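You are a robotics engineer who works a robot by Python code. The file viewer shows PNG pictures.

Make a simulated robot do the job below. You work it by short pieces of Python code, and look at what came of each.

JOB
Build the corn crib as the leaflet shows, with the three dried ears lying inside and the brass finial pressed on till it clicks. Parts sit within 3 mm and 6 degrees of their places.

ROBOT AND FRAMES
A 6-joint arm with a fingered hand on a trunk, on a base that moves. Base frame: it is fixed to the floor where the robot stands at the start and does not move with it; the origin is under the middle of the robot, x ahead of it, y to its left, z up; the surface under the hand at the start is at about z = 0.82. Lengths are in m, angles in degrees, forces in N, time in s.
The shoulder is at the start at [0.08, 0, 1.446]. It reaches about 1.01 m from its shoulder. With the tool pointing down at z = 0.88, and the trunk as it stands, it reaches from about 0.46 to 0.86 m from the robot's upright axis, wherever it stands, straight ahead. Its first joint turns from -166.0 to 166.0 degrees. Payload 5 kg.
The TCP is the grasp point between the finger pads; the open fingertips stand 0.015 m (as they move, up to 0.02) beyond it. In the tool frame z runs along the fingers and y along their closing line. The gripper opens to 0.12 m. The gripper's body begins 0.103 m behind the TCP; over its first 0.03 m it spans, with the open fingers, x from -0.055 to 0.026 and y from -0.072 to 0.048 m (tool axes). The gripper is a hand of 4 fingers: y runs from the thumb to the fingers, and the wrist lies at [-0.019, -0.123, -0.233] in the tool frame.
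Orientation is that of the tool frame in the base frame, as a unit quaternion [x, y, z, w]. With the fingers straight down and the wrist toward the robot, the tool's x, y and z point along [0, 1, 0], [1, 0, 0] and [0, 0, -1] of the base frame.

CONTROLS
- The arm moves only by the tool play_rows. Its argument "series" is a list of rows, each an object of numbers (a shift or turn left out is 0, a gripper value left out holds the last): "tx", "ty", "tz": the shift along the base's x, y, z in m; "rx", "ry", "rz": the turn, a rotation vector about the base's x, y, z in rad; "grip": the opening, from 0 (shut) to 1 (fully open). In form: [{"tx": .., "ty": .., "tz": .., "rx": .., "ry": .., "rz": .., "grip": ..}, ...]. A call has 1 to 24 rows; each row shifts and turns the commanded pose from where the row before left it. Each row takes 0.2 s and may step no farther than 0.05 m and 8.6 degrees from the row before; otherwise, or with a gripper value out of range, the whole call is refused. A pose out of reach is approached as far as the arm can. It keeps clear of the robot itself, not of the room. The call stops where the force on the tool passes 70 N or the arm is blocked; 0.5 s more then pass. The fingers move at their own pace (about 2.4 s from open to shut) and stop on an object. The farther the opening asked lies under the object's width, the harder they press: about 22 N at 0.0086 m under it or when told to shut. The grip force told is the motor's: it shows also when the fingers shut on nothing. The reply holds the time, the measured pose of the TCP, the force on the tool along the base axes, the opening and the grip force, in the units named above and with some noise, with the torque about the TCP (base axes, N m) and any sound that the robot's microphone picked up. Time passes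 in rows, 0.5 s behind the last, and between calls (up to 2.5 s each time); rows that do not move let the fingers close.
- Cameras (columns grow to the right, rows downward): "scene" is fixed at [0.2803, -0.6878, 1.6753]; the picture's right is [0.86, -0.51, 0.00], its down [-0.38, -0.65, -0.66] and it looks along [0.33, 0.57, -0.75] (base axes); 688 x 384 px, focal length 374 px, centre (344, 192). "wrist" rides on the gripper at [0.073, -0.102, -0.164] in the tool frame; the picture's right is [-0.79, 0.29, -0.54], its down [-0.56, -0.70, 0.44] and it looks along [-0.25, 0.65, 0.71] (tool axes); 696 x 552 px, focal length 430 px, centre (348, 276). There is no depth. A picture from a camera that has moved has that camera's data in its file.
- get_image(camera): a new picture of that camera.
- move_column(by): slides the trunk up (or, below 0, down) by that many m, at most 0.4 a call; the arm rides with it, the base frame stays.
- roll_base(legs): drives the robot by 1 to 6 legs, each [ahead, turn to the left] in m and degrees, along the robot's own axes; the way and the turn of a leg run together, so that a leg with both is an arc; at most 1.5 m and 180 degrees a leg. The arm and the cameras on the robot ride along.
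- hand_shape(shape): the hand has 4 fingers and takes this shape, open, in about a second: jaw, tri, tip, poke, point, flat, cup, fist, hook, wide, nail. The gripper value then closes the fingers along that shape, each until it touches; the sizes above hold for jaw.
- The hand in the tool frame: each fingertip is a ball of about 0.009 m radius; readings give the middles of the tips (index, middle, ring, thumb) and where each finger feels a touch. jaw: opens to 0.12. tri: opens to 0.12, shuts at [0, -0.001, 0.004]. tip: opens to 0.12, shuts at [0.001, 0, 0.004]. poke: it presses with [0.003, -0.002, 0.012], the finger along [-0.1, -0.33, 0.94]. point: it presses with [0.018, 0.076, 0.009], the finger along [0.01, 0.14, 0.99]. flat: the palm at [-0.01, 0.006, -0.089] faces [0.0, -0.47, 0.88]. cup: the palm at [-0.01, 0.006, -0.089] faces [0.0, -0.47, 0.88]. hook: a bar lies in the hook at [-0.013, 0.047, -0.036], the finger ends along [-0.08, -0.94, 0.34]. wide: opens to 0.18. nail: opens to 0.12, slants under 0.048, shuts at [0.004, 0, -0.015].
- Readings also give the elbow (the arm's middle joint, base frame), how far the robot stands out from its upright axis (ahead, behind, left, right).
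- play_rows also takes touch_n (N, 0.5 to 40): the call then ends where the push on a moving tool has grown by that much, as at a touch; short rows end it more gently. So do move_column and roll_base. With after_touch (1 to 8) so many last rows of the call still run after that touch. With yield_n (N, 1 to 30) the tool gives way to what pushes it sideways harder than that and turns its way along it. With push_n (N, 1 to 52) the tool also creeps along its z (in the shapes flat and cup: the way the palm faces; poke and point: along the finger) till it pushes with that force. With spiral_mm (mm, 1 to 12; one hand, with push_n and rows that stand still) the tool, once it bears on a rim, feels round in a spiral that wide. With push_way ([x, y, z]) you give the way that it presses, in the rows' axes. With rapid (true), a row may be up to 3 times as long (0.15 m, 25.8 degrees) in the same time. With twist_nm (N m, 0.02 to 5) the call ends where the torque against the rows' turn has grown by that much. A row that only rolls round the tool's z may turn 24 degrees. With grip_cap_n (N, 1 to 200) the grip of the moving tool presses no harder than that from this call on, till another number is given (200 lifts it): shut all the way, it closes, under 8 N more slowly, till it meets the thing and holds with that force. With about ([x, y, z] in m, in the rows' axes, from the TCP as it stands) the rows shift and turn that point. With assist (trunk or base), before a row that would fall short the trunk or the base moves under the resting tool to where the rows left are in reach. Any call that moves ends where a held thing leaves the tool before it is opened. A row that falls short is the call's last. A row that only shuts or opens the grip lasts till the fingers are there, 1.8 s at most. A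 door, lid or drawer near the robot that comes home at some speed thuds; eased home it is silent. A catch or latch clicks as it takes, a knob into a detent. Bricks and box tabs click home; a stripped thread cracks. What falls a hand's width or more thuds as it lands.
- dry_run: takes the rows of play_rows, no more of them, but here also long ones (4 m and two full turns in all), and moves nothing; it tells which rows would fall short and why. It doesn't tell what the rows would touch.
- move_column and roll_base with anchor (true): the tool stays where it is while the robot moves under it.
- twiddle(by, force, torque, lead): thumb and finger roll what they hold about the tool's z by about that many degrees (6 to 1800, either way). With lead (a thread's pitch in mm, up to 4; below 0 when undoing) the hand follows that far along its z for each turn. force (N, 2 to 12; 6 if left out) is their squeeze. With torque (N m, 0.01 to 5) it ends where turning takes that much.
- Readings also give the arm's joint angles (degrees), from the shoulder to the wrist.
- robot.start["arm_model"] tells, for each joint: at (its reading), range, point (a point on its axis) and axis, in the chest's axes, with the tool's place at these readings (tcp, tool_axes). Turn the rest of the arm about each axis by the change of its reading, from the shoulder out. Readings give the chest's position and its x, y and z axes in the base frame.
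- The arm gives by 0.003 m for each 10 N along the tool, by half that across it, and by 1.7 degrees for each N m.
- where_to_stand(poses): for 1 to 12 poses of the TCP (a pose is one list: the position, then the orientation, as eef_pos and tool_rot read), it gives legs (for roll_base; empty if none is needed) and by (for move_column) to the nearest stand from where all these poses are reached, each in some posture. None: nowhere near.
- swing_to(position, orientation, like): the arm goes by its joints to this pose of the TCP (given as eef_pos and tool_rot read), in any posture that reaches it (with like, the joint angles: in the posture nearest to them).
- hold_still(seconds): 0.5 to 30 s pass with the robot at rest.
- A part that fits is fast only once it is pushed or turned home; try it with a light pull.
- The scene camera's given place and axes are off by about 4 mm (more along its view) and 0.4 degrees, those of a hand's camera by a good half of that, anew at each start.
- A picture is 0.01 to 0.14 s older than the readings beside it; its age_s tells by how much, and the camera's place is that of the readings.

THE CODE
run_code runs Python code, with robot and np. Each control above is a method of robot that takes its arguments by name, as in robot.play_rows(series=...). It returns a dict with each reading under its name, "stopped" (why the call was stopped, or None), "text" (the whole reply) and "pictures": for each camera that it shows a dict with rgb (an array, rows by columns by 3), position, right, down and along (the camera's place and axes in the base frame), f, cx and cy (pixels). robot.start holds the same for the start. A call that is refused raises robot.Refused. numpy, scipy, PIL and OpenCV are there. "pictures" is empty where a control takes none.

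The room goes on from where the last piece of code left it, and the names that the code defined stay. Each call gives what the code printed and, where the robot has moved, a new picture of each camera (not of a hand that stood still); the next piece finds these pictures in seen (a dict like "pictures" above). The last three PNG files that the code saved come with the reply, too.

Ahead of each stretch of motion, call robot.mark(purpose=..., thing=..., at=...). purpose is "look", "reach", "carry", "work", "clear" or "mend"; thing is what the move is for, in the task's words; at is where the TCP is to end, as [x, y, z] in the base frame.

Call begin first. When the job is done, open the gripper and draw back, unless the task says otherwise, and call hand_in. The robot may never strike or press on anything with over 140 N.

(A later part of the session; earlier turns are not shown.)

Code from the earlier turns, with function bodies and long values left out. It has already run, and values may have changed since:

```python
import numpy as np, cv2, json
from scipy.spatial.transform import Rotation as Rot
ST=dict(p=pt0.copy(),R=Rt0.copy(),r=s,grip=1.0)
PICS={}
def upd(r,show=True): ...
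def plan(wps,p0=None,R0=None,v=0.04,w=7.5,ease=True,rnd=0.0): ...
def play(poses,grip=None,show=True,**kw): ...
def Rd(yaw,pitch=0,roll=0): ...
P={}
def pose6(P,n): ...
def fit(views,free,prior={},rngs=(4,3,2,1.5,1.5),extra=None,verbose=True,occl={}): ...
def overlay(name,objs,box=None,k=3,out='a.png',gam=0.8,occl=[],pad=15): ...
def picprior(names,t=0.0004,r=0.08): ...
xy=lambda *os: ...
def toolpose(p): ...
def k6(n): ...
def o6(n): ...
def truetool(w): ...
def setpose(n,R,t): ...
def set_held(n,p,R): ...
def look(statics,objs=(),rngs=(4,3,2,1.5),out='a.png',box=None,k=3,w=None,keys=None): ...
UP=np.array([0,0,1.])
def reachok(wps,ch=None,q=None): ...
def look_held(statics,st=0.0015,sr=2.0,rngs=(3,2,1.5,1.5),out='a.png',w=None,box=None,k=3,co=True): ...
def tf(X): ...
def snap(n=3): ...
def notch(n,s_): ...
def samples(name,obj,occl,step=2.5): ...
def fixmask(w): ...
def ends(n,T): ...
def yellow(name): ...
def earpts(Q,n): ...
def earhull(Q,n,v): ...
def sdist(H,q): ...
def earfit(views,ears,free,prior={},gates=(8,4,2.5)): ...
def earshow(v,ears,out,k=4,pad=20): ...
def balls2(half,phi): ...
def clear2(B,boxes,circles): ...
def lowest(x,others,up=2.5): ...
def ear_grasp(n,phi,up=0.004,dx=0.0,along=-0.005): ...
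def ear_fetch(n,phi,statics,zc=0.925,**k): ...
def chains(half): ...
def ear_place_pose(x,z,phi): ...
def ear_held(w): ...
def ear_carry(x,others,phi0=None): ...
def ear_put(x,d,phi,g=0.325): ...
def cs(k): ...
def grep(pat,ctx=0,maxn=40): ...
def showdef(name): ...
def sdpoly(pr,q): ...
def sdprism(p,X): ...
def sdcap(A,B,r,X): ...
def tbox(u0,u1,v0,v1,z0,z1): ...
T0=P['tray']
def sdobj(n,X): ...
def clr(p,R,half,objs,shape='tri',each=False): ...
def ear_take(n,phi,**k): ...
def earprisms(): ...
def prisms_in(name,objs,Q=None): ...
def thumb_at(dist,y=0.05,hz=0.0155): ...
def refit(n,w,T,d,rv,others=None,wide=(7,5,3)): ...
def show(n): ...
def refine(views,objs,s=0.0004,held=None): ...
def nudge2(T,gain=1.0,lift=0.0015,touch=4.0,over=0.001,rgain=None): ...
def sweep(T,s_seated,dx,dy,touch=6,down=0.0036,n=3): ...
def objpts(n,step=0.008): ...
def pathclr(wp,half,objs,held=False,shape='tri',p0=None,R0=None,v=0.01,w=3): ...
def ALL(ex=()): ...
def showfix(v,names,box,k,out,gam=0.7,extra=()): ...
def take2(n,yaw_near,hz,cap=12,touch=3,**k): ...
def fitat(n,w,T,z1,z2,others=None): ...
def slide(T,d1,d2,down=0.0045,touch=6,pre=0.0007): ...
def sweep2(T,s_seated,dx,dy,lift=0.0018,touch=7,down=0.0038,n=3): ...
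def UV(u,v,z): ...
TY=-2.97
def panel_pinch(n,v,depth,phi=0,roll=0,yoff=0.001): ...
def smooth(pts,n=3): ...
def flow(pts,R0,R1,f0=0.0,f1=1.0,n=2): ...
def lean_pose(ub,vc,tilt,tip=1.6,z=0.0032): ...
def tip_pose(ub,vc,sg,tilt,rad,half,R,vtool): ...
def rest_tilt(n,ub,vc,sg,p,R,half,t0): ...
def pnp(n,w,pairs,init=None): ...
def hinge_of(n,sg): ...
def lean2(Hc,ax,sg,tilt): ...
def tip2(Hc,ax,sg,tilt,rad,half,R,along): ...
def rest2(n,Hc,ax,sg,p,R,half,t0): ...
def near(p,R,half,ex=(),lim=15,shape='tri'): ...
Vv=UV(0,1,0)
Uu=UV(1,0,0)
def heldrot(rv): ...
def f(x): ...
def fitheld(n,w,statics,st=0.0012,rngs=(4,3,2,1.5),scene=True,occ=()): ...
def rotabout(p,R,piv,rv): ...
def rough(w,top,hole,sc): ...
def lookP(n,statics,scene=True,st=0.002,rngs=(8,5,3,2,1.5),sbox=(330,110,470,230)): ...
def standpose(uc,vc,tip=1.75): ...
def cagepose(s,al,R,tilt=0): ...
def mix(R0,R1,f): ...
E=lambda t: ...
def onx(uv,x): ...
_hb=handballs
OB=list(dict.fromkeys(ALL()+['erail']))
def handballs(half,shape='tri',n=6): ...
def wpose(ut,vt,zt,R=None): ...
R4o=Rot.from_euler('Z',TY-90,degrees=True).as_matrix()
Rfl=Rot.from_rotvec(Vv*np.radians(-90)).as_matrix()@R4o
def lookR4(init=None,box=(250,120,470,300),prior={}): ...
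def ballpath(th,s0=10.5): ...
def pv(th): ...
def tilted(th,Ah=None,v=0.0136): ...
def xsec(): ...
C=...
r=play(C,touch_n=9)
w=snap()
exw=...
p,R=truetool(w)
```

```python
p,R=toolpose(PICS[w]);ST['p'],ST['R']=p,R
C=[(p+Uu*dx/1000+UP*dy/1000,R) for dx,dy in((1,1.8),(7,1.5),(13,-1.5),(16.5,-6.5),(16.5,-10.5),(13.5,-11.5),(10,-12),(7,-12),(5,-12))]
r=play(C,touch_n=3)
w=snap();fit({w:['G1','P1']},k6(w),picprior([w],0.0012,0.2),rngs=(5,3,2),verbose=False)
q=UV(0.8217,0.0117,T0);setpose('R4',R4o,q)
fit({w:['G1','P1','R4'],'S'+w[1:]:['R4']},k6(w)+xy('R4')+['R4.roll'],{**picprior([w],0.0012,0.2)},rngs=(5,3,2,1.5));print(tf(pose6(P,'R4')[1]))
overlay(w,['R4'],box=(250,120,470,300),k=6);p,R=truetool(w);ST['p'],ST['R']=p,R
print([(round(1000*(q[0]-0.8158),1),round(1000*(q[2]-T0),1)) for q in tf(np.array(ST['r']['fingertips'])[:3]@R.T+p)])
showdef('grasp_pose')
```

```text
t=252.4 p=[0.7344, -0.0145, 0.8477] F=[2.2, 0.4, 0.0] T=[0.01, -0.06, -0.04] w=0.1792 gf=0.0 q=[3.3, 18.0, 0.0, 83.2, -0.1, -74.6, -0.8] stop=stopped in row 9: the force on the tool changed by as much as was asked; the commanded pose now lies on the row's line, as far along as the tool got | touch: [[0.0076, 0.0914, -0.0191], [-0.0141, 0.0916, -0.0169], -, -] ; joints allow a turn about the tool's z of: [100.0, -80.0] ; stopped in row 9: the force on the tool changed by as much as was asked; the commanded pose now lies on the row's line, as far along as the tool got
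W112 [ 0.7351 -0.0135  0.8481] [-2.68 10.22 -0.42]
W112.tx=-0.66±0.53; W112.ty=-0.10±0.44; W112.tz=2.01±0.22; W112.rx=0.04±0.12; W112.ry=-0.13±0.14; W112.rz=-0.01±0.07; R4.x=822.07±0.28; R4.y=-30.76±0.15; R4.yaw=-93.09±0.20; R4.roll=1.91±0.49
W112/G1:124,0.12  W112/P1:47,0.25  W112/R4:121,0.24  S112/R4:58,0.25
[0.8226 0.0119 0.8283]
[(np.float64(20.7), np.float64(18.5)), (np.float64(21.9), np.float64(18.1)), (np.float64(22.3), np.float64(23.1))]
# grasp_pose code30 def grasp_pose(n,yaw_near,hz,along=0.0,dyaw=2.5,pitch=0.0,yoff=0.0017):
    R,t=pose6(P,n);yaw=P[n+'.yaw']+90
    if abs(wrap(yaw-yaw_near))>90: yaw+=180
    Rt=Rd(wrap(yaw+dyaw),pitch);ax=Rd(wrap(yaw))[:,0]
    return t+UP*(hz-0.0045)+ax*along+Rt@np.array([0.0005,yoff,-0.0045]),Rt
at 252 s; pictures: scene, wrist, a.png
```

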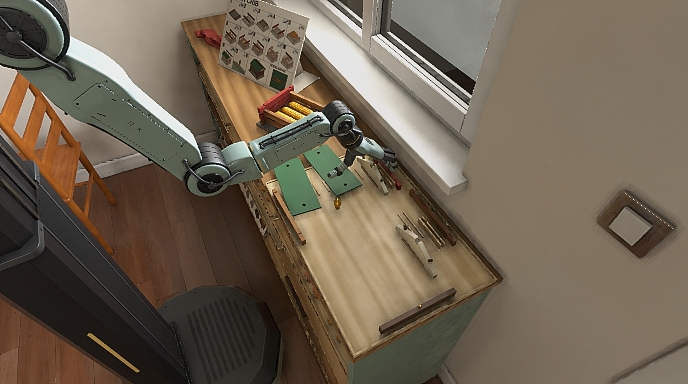

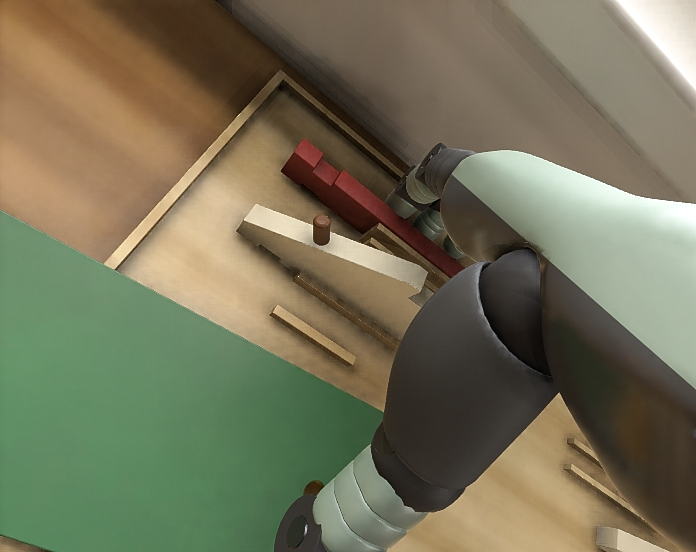

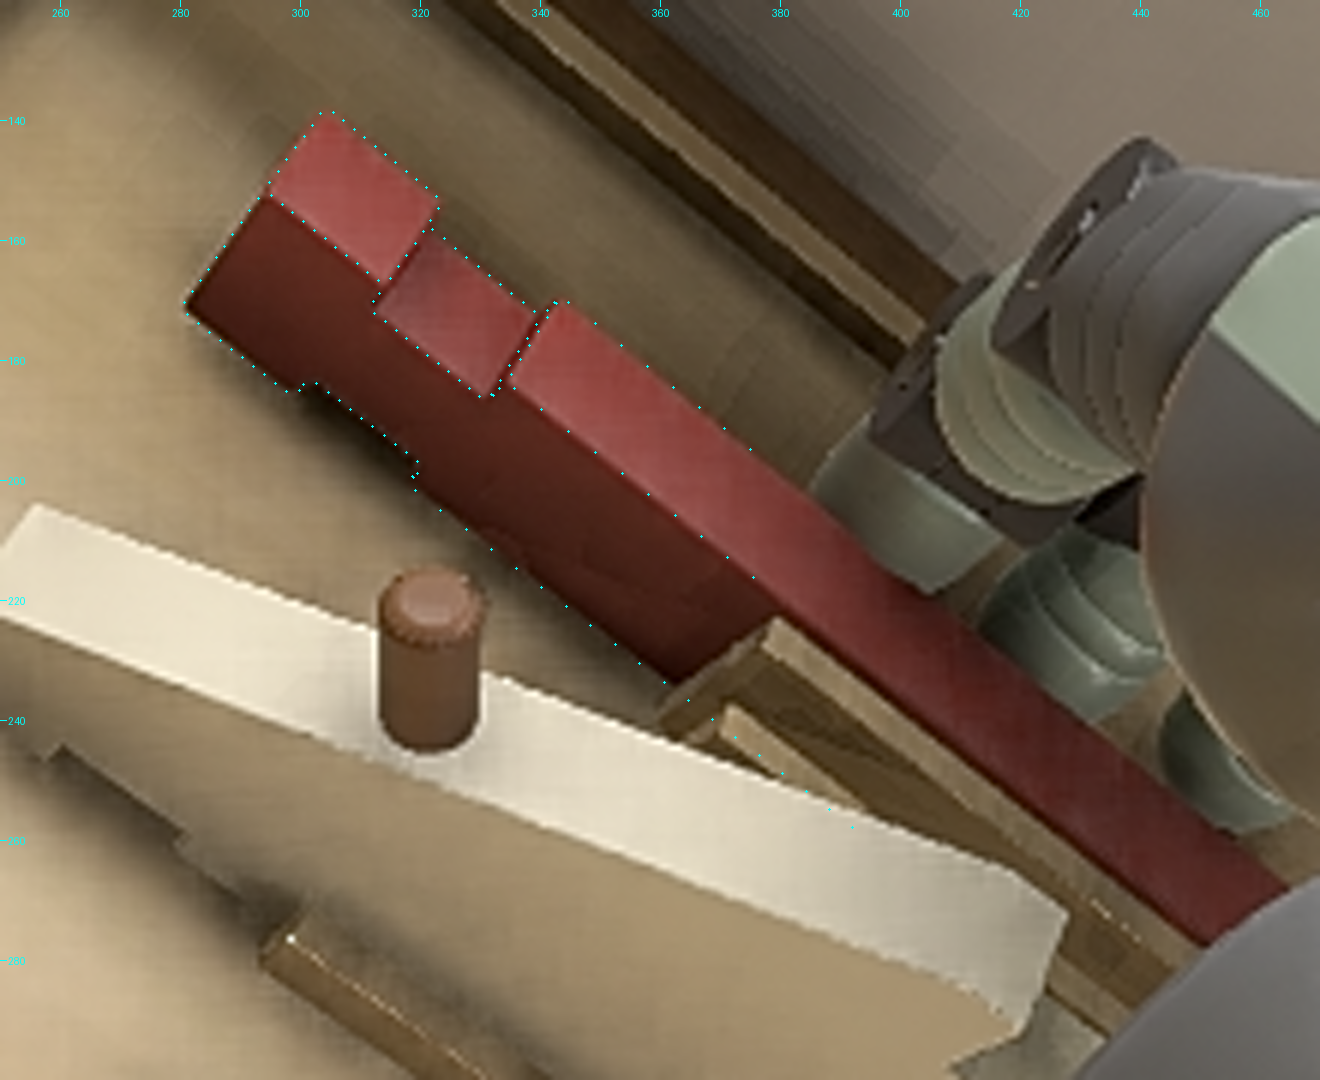

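```python
P['R4.roll']=0.0;q=UV(0.8219,0.0119,T0);P['R4.x'],P['R4.y']=q[:2]
def logpinch(u,v,hz,phi,roll,dyaw):
    R=Rd(TY+dyaw,-phi,0);R=Rot.from_rotvec(Uu*np.radians(roll)).as_matrix()@R
    return UV(u,v,T0+hz)-R@np.array([0,-0.001,0.0045]),R
OBs=['G1','pegs','hold1','sill','floor','rim','B6','grail','P1','wall']
res=[]
for v in(0.054,0.058,0.062,0.066,0.07):
  for phi in(12,15,18,21):
    for roll in(0,-5,-10,-15,-20):
      for dy in(0,):
        gp,gR=logpinch(0.8219,v,0.0165,phi,roll,dy)
        o=clr(gp,gR,18,OBs,each=True);o2=clr(gp+UP*0.012,gR,18,['sill'],each=True);o3=clr(gp+UP*0.03-Uu*0.004,gR,14,['sill'],each=True)
        m=min(min(v_ for k,v_ in o.items() if k!='floor'),o2['sill'],o3['sill']);res.append((m,v,phi,roll,dy,{k:x for k,x in o.items() if x<8},o2['sill'],o3['sill']))
res.sort(key=lambda x:-x[0])
for x in res[:10]: print(x)
print()
for v in(-0.076,):
  for phi in(12,15,18,21):
    for roll in(0,8):
        gp,gR=logpinch(0.8219,v,0.0165,phi,roll,0)
        o=clr(gp,gR,18,OBs,each=True);o2=clr(gp+UP*0.012,gR,18,['sill'],each=True);o3=clr(gp+UP*0.03-Uu*0.004,gR,14,['sill'],each=True);print(v,phi,roll,{k:x for k,x in o.items() if x<8},o2,o3)
```

```text
(-3.0, 0.07, 15, -20, 0, {'G1': -3.0, 'pegs': 0.1, 'sill': 2.3, 'floor': 0.3}, 0.2, -2.6)
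(-4.3, 0.07, 18, -20, 0, {'G1': -4.3, 'pegs': -1.0, 'sill': 7.3, 'floor': -0.4}, 5.0, -0.1)
(-5.0, 0.07, 15, -15, 0, {'G1': -5.0, 'pegs': -1.7, 'sill': 2.3, 'floor': 0.2}, 0.2, -2.6)
(-5.5, 0.07, 21, -20, 0, {'G1': -5.5, 'pegs': -2.0, 'floor': -1.2}, 8.4, 2.6)
(-6.1, 0.066, 12, -20, 0, {'G1': -4.5, 'pegs': -2.2, 'sill': -3.3, 'floor': 1.1}, -4.5, -6.1)
(-6.1, 0.07, 12, -20, 0, {'G1': -1.2, 'pegs': 1.2, 'sill': -3.3, 'floor': 1.1}, -4.5, -6.1)
(-6.3, 0.054, 12, 0, 0, {'G1': -5.2, 'pegs': -5.0, 'hold1': 5.0, 'sill': -3.2, 'floor': 1.1}, -3.3, -6.3)
(-6.4, 0.066, 12, -15, 0, {'G1': -5.7, 'pegs': -4.4, 'sill': -3.3, 'floor': 1.1}, -4.5, -6.4)
(-6.4, 0.07, 12, -15, 0, {'G1': -3.0, 'pegs': -0.6, 'sill': -3.3, 'floor': 1.1}, -4.5, -6.4)
(-6.5, 0.066, 12, -10, 0, {'G1': -6.5, 'pegs': -6.5, 'sill': -3.3, 'floor': 1.0}, -4.5, -6.5)

-0.076 12 0 {'G1': 7.2, 'hold1': 5.0, 'sill': -3.2, 'floor': 1.1, 'B6': 6.4} {'sill': -3.3} {'sill': -6.3}
-0.076 12 8 {'G1': 7.7, 'hold1': 4.1, 'sill': -3.2, 'floor': 1.3, 'B6': 5.4} {'sill': -3.6} {'sill': -6.5}
-0.076 15 0 {'G1': 5.7, 'hold1': 5.0, 'sill': 2.3, 'floor': 0.2, 'B6': 6.4} {'sill': 0.8} {'sill': -2.6}
-0.076 15 8 {'G1': 6.3, 'hold1': 4.0, 'sill': 2.3, 'floor': 0.5, 'B6': 5.4} {'sill': 0.6} {'sill': -2.7}
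-0.076 18 0 {'G1': 4.2, 'hold1': 5.0, 'sill': 7.8, 'floor': -0.6, 'B6': 6.4} {'sill': 4.4} {'sill': -0.2}
-0.076 18 8 {'G1': 4.8, 'hold1': 3.9, 'sill': 7.8, 'floor': -0.4, 'B6': 5.5} {'sill': 4.0} {'sill': -0.7}
-0.076 21 0 {'G1': 2.8, 'hold1': 5.0, 'floor': -1.4, 'B6': 6.4} {'sill': 7.8} {'sill': 2.5}
-0.076 21 8 {'G1': 3.3, 'hold1': 3.8, 'floor': -1.2, 'B6': 5.4} {'sill': 7.5} {'sill': 2.2}
at 252 s; pictures: none, as the robot has not moved
```

```python
tips=np.array([[0.0086,0.0993,-0.0193],[-0.0143,0.099,-0.019],[-0.0358,0.0997,-0.0234]]);ring=tips[2]
R0=ST['R'].copy();Rr_=Rot.from_rotvec(Uu*np.radians(8)).as_matrix()@Rd(TY,10,0)
rp=lambda u,v,h,R=Rr_:(UV(u,v,T0+h)-R@ring,R)
print(tf(tips@Rr_.T+rp(0.8262,0.112,0.017)[0])-[0,0,T0]);s0=tf(ST['p']+R0@ring);print(s0)
A=[rp(0.843,s0[1]+0.003,0.023,R0),rp(0.846,0.02,0.022,mix(R0,Rr_,0.3)),rp(0.846,0.06,0.020,mix(R0,Rr_,0.7)),rp(0.846,0.096,0.0185),rp(0.841,0.113,0.018),rp(0.831,0.116,0.018),rp(0.8265,0.113,0.018)]
Bq=[rp(0.8265,v_,h_) for v_,h_ in((0.108,0.018),(0.099,0.018),(0.086,0.0175),(0.072,0.017),(0.058,0.0165),(0.046,0.0165),(0.038,0.0165),(0.035,0.0165))]
o=pathclr(A,0,OB,shape='wide',v=0.003);o=pathclr(Bq,0,[n for n in OB if n!='R4'],shape='wide',p0=A[-1][0],R0=Rr_,v=0.003);reachok(A+Bq)
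```

```text
[[0.8251 0.1565 0.0192]
 [0.8247 0.1339 0.0158]
 [0.8262 0.112  0.017 ]]
[ 0.8381 -0.0099  0.8514]
hand {'R4': (-6.7, 0.0), 'G1': (22.5, 0.0), 'floor': (3.6, 0.89), 'table': (7.9, 0.89), 'rim': (1.0, 0.87), 'hold1': (5.5, 0.0), 'frim': (17.0, 0.74)}
hand {'G1': (9.3, 1.0), 'floor': (2.1, 0.73), 'table': (6.4, 0.73), 'rim': (1.0, 0.0), 'hold1': (-8.7, 0.96), 'grail': (22.3, 0.77), 'pegs': (17.4, 0.58)}
ik err 0.0 qmin [ -7.  16.  79.  -0. -74.  -0.] qmax [  3.  20.  84.   7. -71.  12.] end [  2.  16.  84.   7. -73.   3.]
at 252 s; pictures: none, as the robot has not moved
```

```python
def handballs(half,shape='tri',n=6):
    if shape!='wide': return _hb(half,shape,n)
    o=[]
    def ch(c):
        c=np.array(c,float);return np.concatenate([np.linspace(c[i],c[i+1],n+2*(i==2)) for i in range(len(c)-1)])
    for (x,y,z),xm in zip(tips*1000,(11,-12,-34)):
        o.append(ch([(x,y,z+0.3,9.2),(x,y+3,z-20,10.5),(x,y-8,z-44,11),(xm,36,-80,13)]))
    o.append(ch([(0,-101,-18,10.5),(1,-79,-35,11),(3,-58,-60,14),(0,-38,-82,27)]))
    for x in(-40,-25,-8,9): o.append(np.linspace((x,33,-96,18),(x,-45,-136,20),9))
    o.append(np.linspace((-19,-60,-150,36),(-19,-123,-233,42),5));o.append([(73,-102,-164,28)])
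    return np.concatenate(o)/1000
Bq=[rp(u_,v_,h_) for u_,v_,h_ in((0.8262,0.108,0.018),(0.8255,0.099,0.018),(0.8255,0.086,0.0175),(0.826,0.072,0.017),(0.8265,0.058,0.0165),(0.827,0.046,0.0165),(0.827,0.039,0.0165),(0.827,0.036,0.0165))]
o=pathclr(A,0,OB,shape='wide',v=0.003);o=pathclr(Bq,0,[n for n in OB if n!='R4'],shape='wide',p0=A[-1][0],R0=Rr_,v=0.003)
robot.mark(purpose='work',thing='red log (pushed along to where it can be pinched)',at=Bq[-1][0].tolist())
r=play(A+Bq)
w=snap();fit({w:['G1','P1']},k6(w),picprior([w],0.0012,0.2),rngs=(5,3,2),verbose=False)
q=UV(0.8219,0.027-0.0879,T0);setpose('R4',R4o,q)
overlay('S'+w[1:],['R4','B6'],box=(360,145,440,225),k=12,out='b.png')
```

```text
hand {'R4': (2.0, 0.0), 'G1': (22.8, 0.0), 'floor': (7.4, 0.87), 'table': (11.7, 0.89), 'rim': (2.7, 1.0), 'hold1': (14.3, 0.0), 'frim': (14.9, 0.74)}
hand {'G1': (12.2, 1.0), 'floor': (5.8, 0.72), 'table': (10.2, 0.72), 'rim': (2.7, 0.0), 'hold1': (2.2, 1.0), 'pegs': (20.3, 0.56)}
t=255.8 p=[0.726, 0.033, 0.8449] F=[0.1, 0.9, -0.1] T=[0.02, 0.0, 0.01] w=0.1791 gf=0.0 q=[2.0, 16.1, 0.0, 84.7, 6.9, -73.7, 2.6] stop=None | joints allow a turn about the tool's z of: [110.0, -90.0]
W113 [0.7264 0.0331 0.8453] [-1.66  9.91  8.02]
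at 256 s; pictures: scene, wrist, b.png
```

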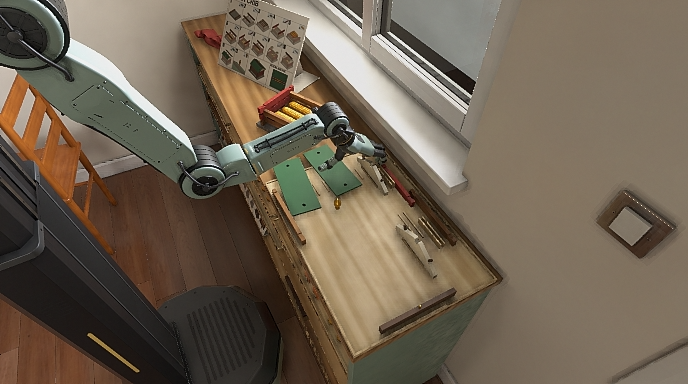

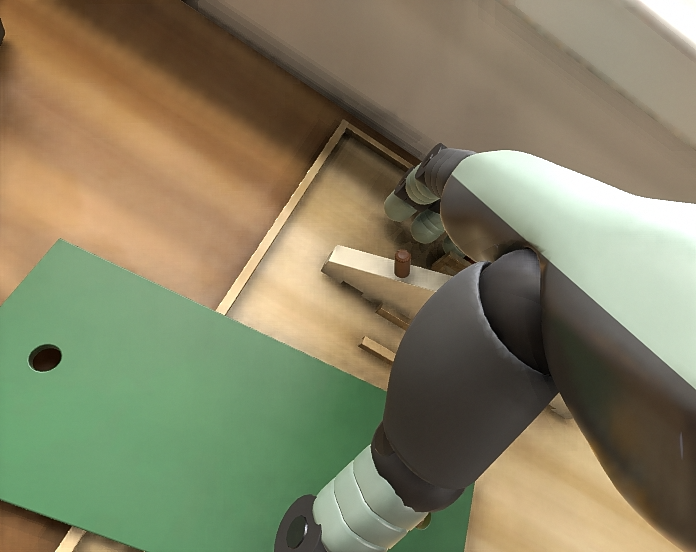

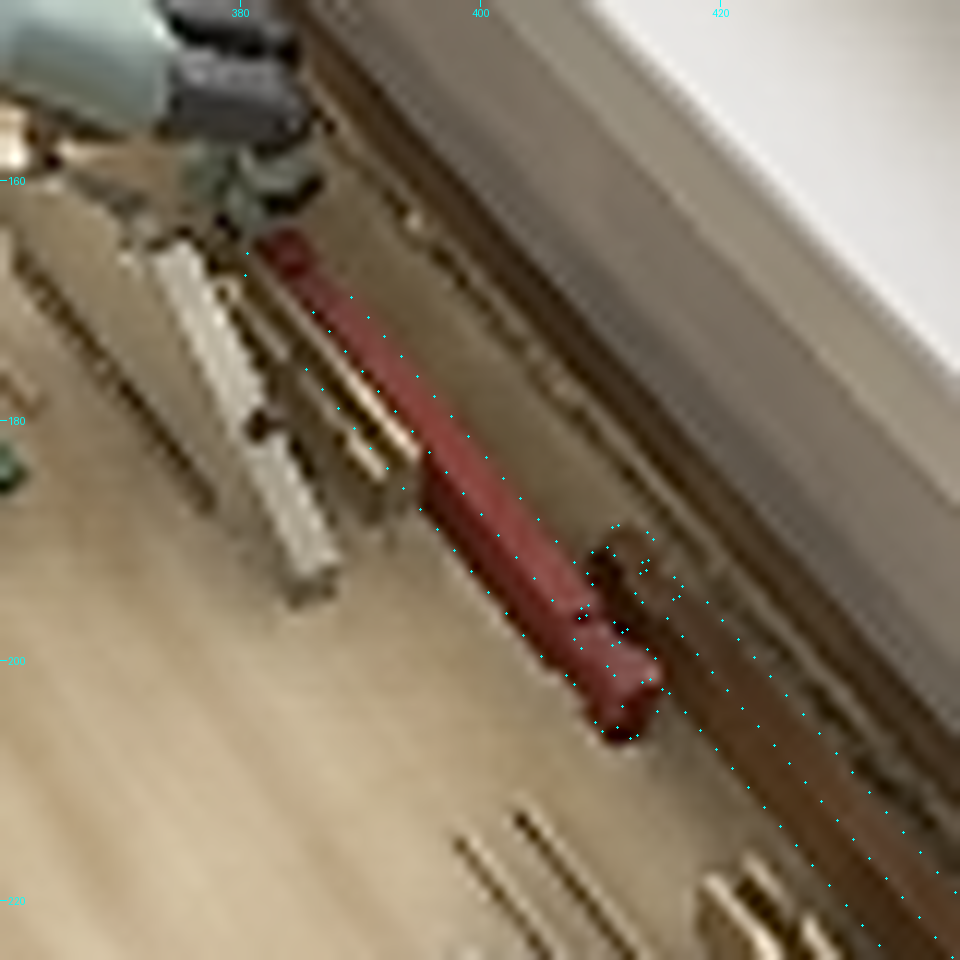

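```python
fit({'S'+w[1:]:['R4']},xy('R4'),rngs=(2,1.5));print(tf(pose6(P,'R4')[1]));ST['p'],ST['R']=truetool(w)
for phi in(18,20,22):
    gp,gR=logpinch(0.8219,-0.077,0.0205,phi,3,0)
    print(phi,near(gp,gR,18,['R4'],9),[clr(gp+UP*h,gR,14,['sill']) for h in(0,0.01,0.022)],clr(gp+UP*0.03-Uu*0.008,gR,18,['sill']))
gp,gR=logpinch(0.8219,-0.077,0.0205,20,3,0);hov=gp+UP*0.019-Uu*0.003
p0=ST['p'].copy();mid=UV(0.745,-0.055,0.922);Rm=Rd(TY,-6,3)
wp=flow([p0,p0+UP*0.012+Vv*0.002,p0+UP*0.065,mid],ST['R'],Rm,0.35,1)
o=pathclr(wp,0,OB,shape='wide');print(near(mid,Rm,69,[],30))
wp2=flow([mid,UV(0.785,-0.079,0.905),UV(0.810,-0.079,0.885),hov],Rm,gR,0,0.6)
for h in(40,18): o=pathclr(wp2,h,OB,p0=mid,R0=Rm)
reachok(wp+wp2+[(gp,gR)])
```

```text
R4.x=817.05±0.50; R4.y=-104.28±0.96; R4.yaw=-93.70±0.54
S113/R4:64,0.10
[ 0.8214 -0.0618  0.8283]
18 {'B6': 5.4, 'G1': 7.7, 'floor': 3.5, 'table': 7.8, 'sill': 7.8, 'hold1': 5.6} [7.8, 3.4, -2.1] 0.4
20 {'B6': 5.5, 'G1': 6.7, 'floor': 2.9, 'table': 7.3, 'hold1': 5.6} [10.8, 5.8, 0.4] 1.4
22 {'B6': 5.6, 'G1': 5.7, 'floor': 2.4, 'table': 6.7, 'hold1': 5.5} [13.6, 8.5, 1.9] 2.9
hand {'R4': (1.9, 0.0), 'G1': (21.0, 0.0), 'floor': (15.4, 0.0), 'table': (19.7, 0.0), 'sill': (-4.3, 1.0), 'hold1': (2.7, 0.0)}
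{'sill': 16.0}
hand {'R4': (23.4, 1.0), 'B6': (24.3, 1.0), 'G1': (0.1, 1.0), 'floor': (15.2, 1.0), 'table': (19.5, 1.0), 'sill': (-4.8, 0.78), 'hold1': (13.9, 1.0), 'pegs': (20.3, 1.0)}
hand {'R4': (6.1, 1.0), 'B6': (17.1, 1.0), 'G1': (18.2, 1.0), 'floor': (21.9, 1.0), 'sill': (3.4, 1.0), 'hold1': (9.2, 1.0), 'pegs': (21.3, 1.0)}
ik err 0.0 qmin [  2.  11.  75.   7. -82. -23.] qmax [ 18.  18.  98.  22. -37.   4.] end [ 17.  16.  75.  22. -37. -23.]
at 256 s; pictures: none, as the robot has not moved
```

```python
hov=gp+UP*0.011-Uu*0.001
mid=UV(0.722,-0.060,0.915);Rm=Rd(TY,-4,3)
wp=flow([p0,p0+UP*0.012+Vv*0.002+Uu*0.001,p0+UP*0.058,mid],ST['R'],Rm,0.35,1)
o=pathclr(wp,0,[n for n in OB if n not in('R4','hold1')],shape='wide');print(near(mid,Rm,69,[],30))
a1=UV(0.755,-0.085,0.908)
wpa=flow([mid,a1],Rm,mix(Rm,gR,0.75));oa=pathclr(wpa,69,OB,p0=mid,R0=Rm)
wp2=flow([a1,UV(0.785,-0.086,0.890),UV(0.806,-0.081,0.872),hov],wpa[-1][1],gR,0,0.5)
for h in(25,18): o2=pathclr(wp2,h,OB,p0=a1,R0=wpa[-1][1])
if min(v[0] for v in o.values())>4 and min(v[0] for v in o2.values())>4 and min(v[0] for v in oa.values())>4:
    robot.mark(purpose='reach',thing='red log',at=gp.tolist())
    r=play(plan(wp,v=0.03));r=robot.hand_shape(shape='tri');upd(r,True)
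    ps=plan(wpa,v=0.0055);print(len(ps));r=play(ps,grip=0.15)
```

```text
hand {'G1': (21.1, 0.0), 'floor': (15.2, 0.0), 'table': (19.6, 0.0), 'sill': (12.2, 0.72)}
{'finial': 28.7}
hand {'sill': (14.7, 1.0)}
hand {'R4': (7.2, 1.0), 'B6': (12.5, 1.0), 'G1': (5.7, 0.86), 'floor': (11.8, 1.0), 'table': (16.1, 1.0), 'sill': (4.9, 1.0), 'hold1': (5.5, 1.0), 'pegs': (19.7, 1.0)}
hand {'R4': (0.8, 1.0), 'B6': (10.8, 1.0), 'G1': (11.4, 0.71), 'floor': (13.9, 1.0), 'table': (18.3, 1.0), 'sill': (6.0, 1.0), 'hold1': (5.8, 1.0), 'pegs': (19.9, 1.0)}
at 256 s; pictures: none, as the robot has not moved
```

```python
gp,gR=logpinch(0.8216,-0.077,0.0212,20,3,0);hov=gp+UP*0.009-Uu*0.001;print(near(gp,gR,21,[],9))
wp2=flow([a1,UV(0.785,-0.086,0.890),UV(0.807,-0.081,0.873),hov],wpa[-1][1],gR,0,0.5)
o2=pathclr(wp2,21,OB,p0=a1,R0=wpa[-1][1])
if min(v[0] for v in o2.values())>2.5:
    robot.mark(purpose='reach',thing='red log',at=gp.tolist())
    r=play(plan(wp,v=0.03));r=robot.hand_shape(shape='tri');upd(r,True)
    ps=plan(wpa,v=0.0055,ease=False);print(len(ps));r=play(ps,grip=0.2)
    w=look(['G1','B6'],['R4'],box=(0,0,696,552),k=2,rngs=(5,3,2,1.5));print(tf(pose6(P,'R4')[1]))
```

```text
{'R4': 2.8, 'B6': 5.9, 'G1': 4.8, 'floor': 2.7, 'table': 7.0, 'hold1': 5.5}
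hand {'R4': (3.8, 1.0), 'B6': (10.6, 1.0), 'G1': (9.5, 0.86), 'floor': (11.7, 1.0), 'table': (16.0, 1.0), 'sill': (6.5, 1.0), 'hold1': (5.5, 1.0), 'pegs': (19.5, 1.0)}
t=257.8 p=[0.7165, -0.1, 0.9168] F=[0.3, 0.4, 0.7] T=[0.02, 0.0, -0.01] w=0.1791 gf=0.0 q=[16.5, 10.1, 0.0, 101.1, 12.1, -71.9, -12.7] stop=None | joints allow a turn about the tool's z of: [110.0, -140.0]
t=258.7 p=[0.7166, -0.0995, 0.9169] F=[0.4, -0.3, 0.1] T=[-0.01, 0.03, 0.0] w=0.1165 gf=0.0 q=[16.4, 10.2, 0.0, 101.1, 11.9, -71.9, -12.5] stop=None | 
8
t=260.8 p=[0.7477, -0.1253, 0.9079] F=[0.2, -0.6, -0.2] T=[0.0, 0.0, 0.04] w=0.0272 gf=4.3 q=[19.4, 8.6, 0.0, 96.0, 18.3, -54.6, -18.7] stop=None | joints allow a turn about the tool's z of: [180.0, -160.0]
W114 [ 0.7475 -0.1244  0.9078] [ -3.82 -15.78   3.07]
W114.tx=-0.02±0.32; W114.ty=-0.40±0.39; W114.tz=-0.22±0.25; W114.rx=0.12±0.08; W114.ry=-0.06±0.06; W114.rz=0.07±0.04; R4.x=817.81±0.12; R4.y=-104.12±0.15; R4.yaw=-93.96±0.11
W114/G1:279,0.16  W114/B6:76,0.25  W114/R4:144,0.15
[ 0.8221 -0.0616  0.8283]
at 261 s; pictures: scene, wrist, a.png
```

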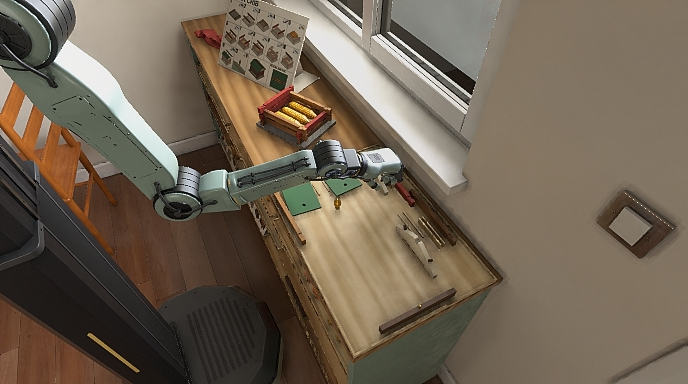

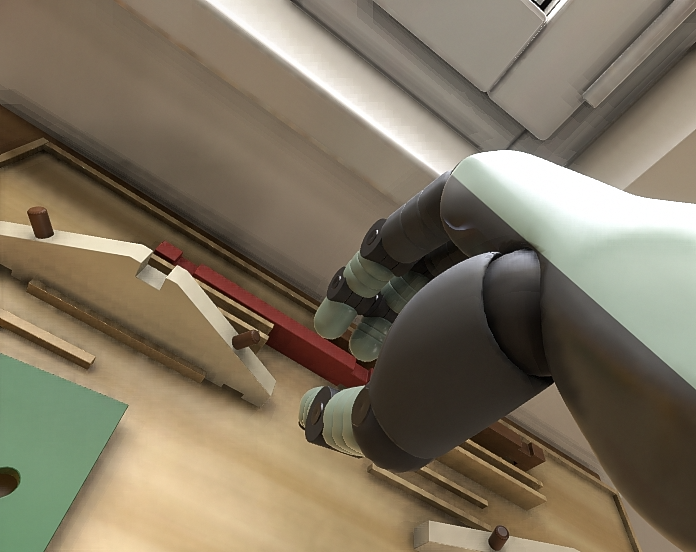

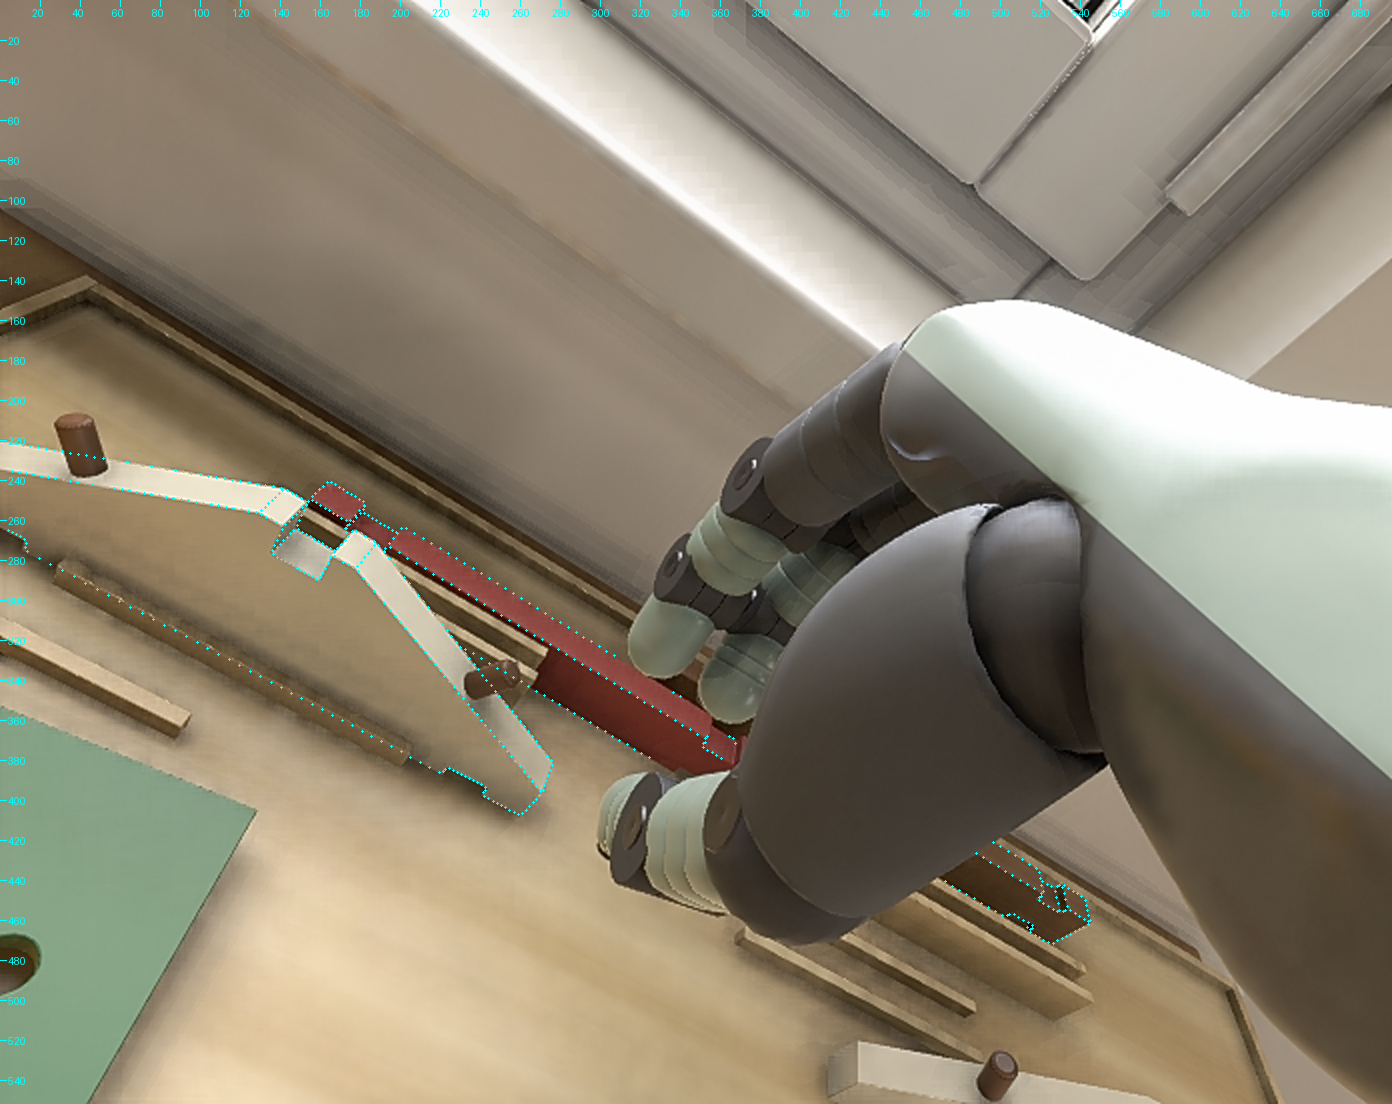

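```python
gp,gR=logpinch(0.8212,-0.0775,0.0202,20,3,-0.8);hov=gp+UP*0.010-Uu*0.0005;print(near(gp,gR,21,[],9))
wp2=flow([ST['p'],UV(0.785,-0.086,0.890),UV(0.807,-0.081,0.873),hov],ST['R'],gR,0,0.5);o2=pathclr(wp2,21,OB)
r=play(plan(wp2,v=0.015));w=look(['G1','B6'],['R4'],box=(100,150,600,552),k=2.6,rngs=(3,2,1.5));print(tf(ST['p']-hov)*1000)
r=play(plan([(gp,gR)],v=0.004,ease=False),touch_n=2.5)
if not r['stopped']:
    r=play([(gp-UP*0.001,gR)],grip=None);r=play([(gp-UP*0.001,gR)],grip=0.0,grip_cap_n=12)
    w=snap();set_held('R4',ST['p'],ST['R']);w=look_held(['G1','B6'],w=w,co=False,sr=5,box=(100,150,600,552),k=2.6,out='b.png')
```

```text
{'R4': 3.9, 'B6': 4.8, 'G1': 3.9, 'floor': 1.7, 'table': 6.1, 'hold1': 5.7}
hand {'R4': (4.4, 1.0), 'B6': (10.0, 1.0), 'G1': (9.7, 0.88), 'floor': (11.7, 1.0), 'table': (16.1, 1.0), 'sill': (6.3, 1.0), 'hold1': (5.8, 1.0), 'pegs': (19.5, 1.0)}
t=262.7 p=[0.8165, -0.1214, 0.8623] F=[-2.7, -1.1, -0.9] T=[0.08, -0.24, -0.05] w=0.0241 gf=0.1 q=[16.3, 15.4, 0.0, 76.8, 19.9, -37.6, -20.7] stop=None | touch: [-, [-0.0118, 0.0566, -0.0731], -, -] ; joints allow a turn about the tool's z of: [140.0, -100.0]
W115 [ 0.8161 -0.1204  0.8629] [ -4.79 -20.22   2.98]
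W115.tx=-0.54±0.15; W115.ty=-0.02±0.22; W115.tz=-0.96±0.16; W115.rx=0.10±0.07; W115.ry=0.04±0.04; W115.rz=0.02±0.04; R4.x=817.96±0.11; R4.y=-104.10±0.11; R4.yaw=-94.13±0.09
W115/G1:334,0.18  W115/B6:154,0.28  W115/R4:130,0.24
[0.5281 0.54   0.2209]
t=263.8 p=[0.8174, -0.1202, 0.8524] F=[0.5, 0.5, -0.6] T=[0.03, -0.01, 0.01] w=0.0248 gf=0.0 q=[16.4, 16.0, 0.0, 74.5, 20.7, -36.6, -21.5] stop=None | joints allow a turn about the tool's z of: [140.0, -90.0]
t=264.3 p=[0.8157, -0.1209, 0.8525] F=[-0.2, -0.8, 0.3] T=[0.02, -0.02, -0.01] w=0.0248 gf=0.0 q=[16.4, 15.8, 0.0, 74.6, 20.7, -36.5, -21.5] stop=None | joints allow a turn about the tool's z of: [140.0, -90.0]
t=265.8 p=[0.8156, -0.1208, 0.8523] F=[-0.3, 0.4, 0.5] T=[-0.05, -0.01, 0.02] w=0.0079 gf=11.8 q=[16.3, 15.8, 0.0, 74.6, 20.7, -36.5, -21.5] stop=None | mean force: [-0.26, 0.24, 0.14] ; touch: [[0.0109, 0.0059, 0.0028], [-0.0119, 0.0053, 0.0028], -, [0.0001, -0.0061, 0.0053]] ; joints allow a turn about the tool's z of: [140.0, -90.0]
W116 [ 0.8154 -0.12    0.8525] [ -4.79 -19.52   3.19]
in hand [14.7613 -6.9554 24.0287] [179.38   2.97 160.44]
W116.tx=-1.16±0.13; W116.ty=0.16±0.21; W116.tz=0.44±0.15; W116.rx=0.09±0.07; W116.ry=0.08±0.04; W116.rz=0.05±0.04; R4.x=818.03±0.56; R4.y=-104.12±0.11; R4.z=827.84±0.48; R4.yaw=-93.57±0.45; R4.pitch=1.01±0.38; R4.roll=-1.72±0.81
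W116/G1:335,0.17  W116/B6:107,0.26  W116/R4:104,0.28
in hand [14.0233 -7.3046 23.7155] [179.16   1.84 158.58]
at 266 s; pictures: scene, wrist, a.png, b.png
```

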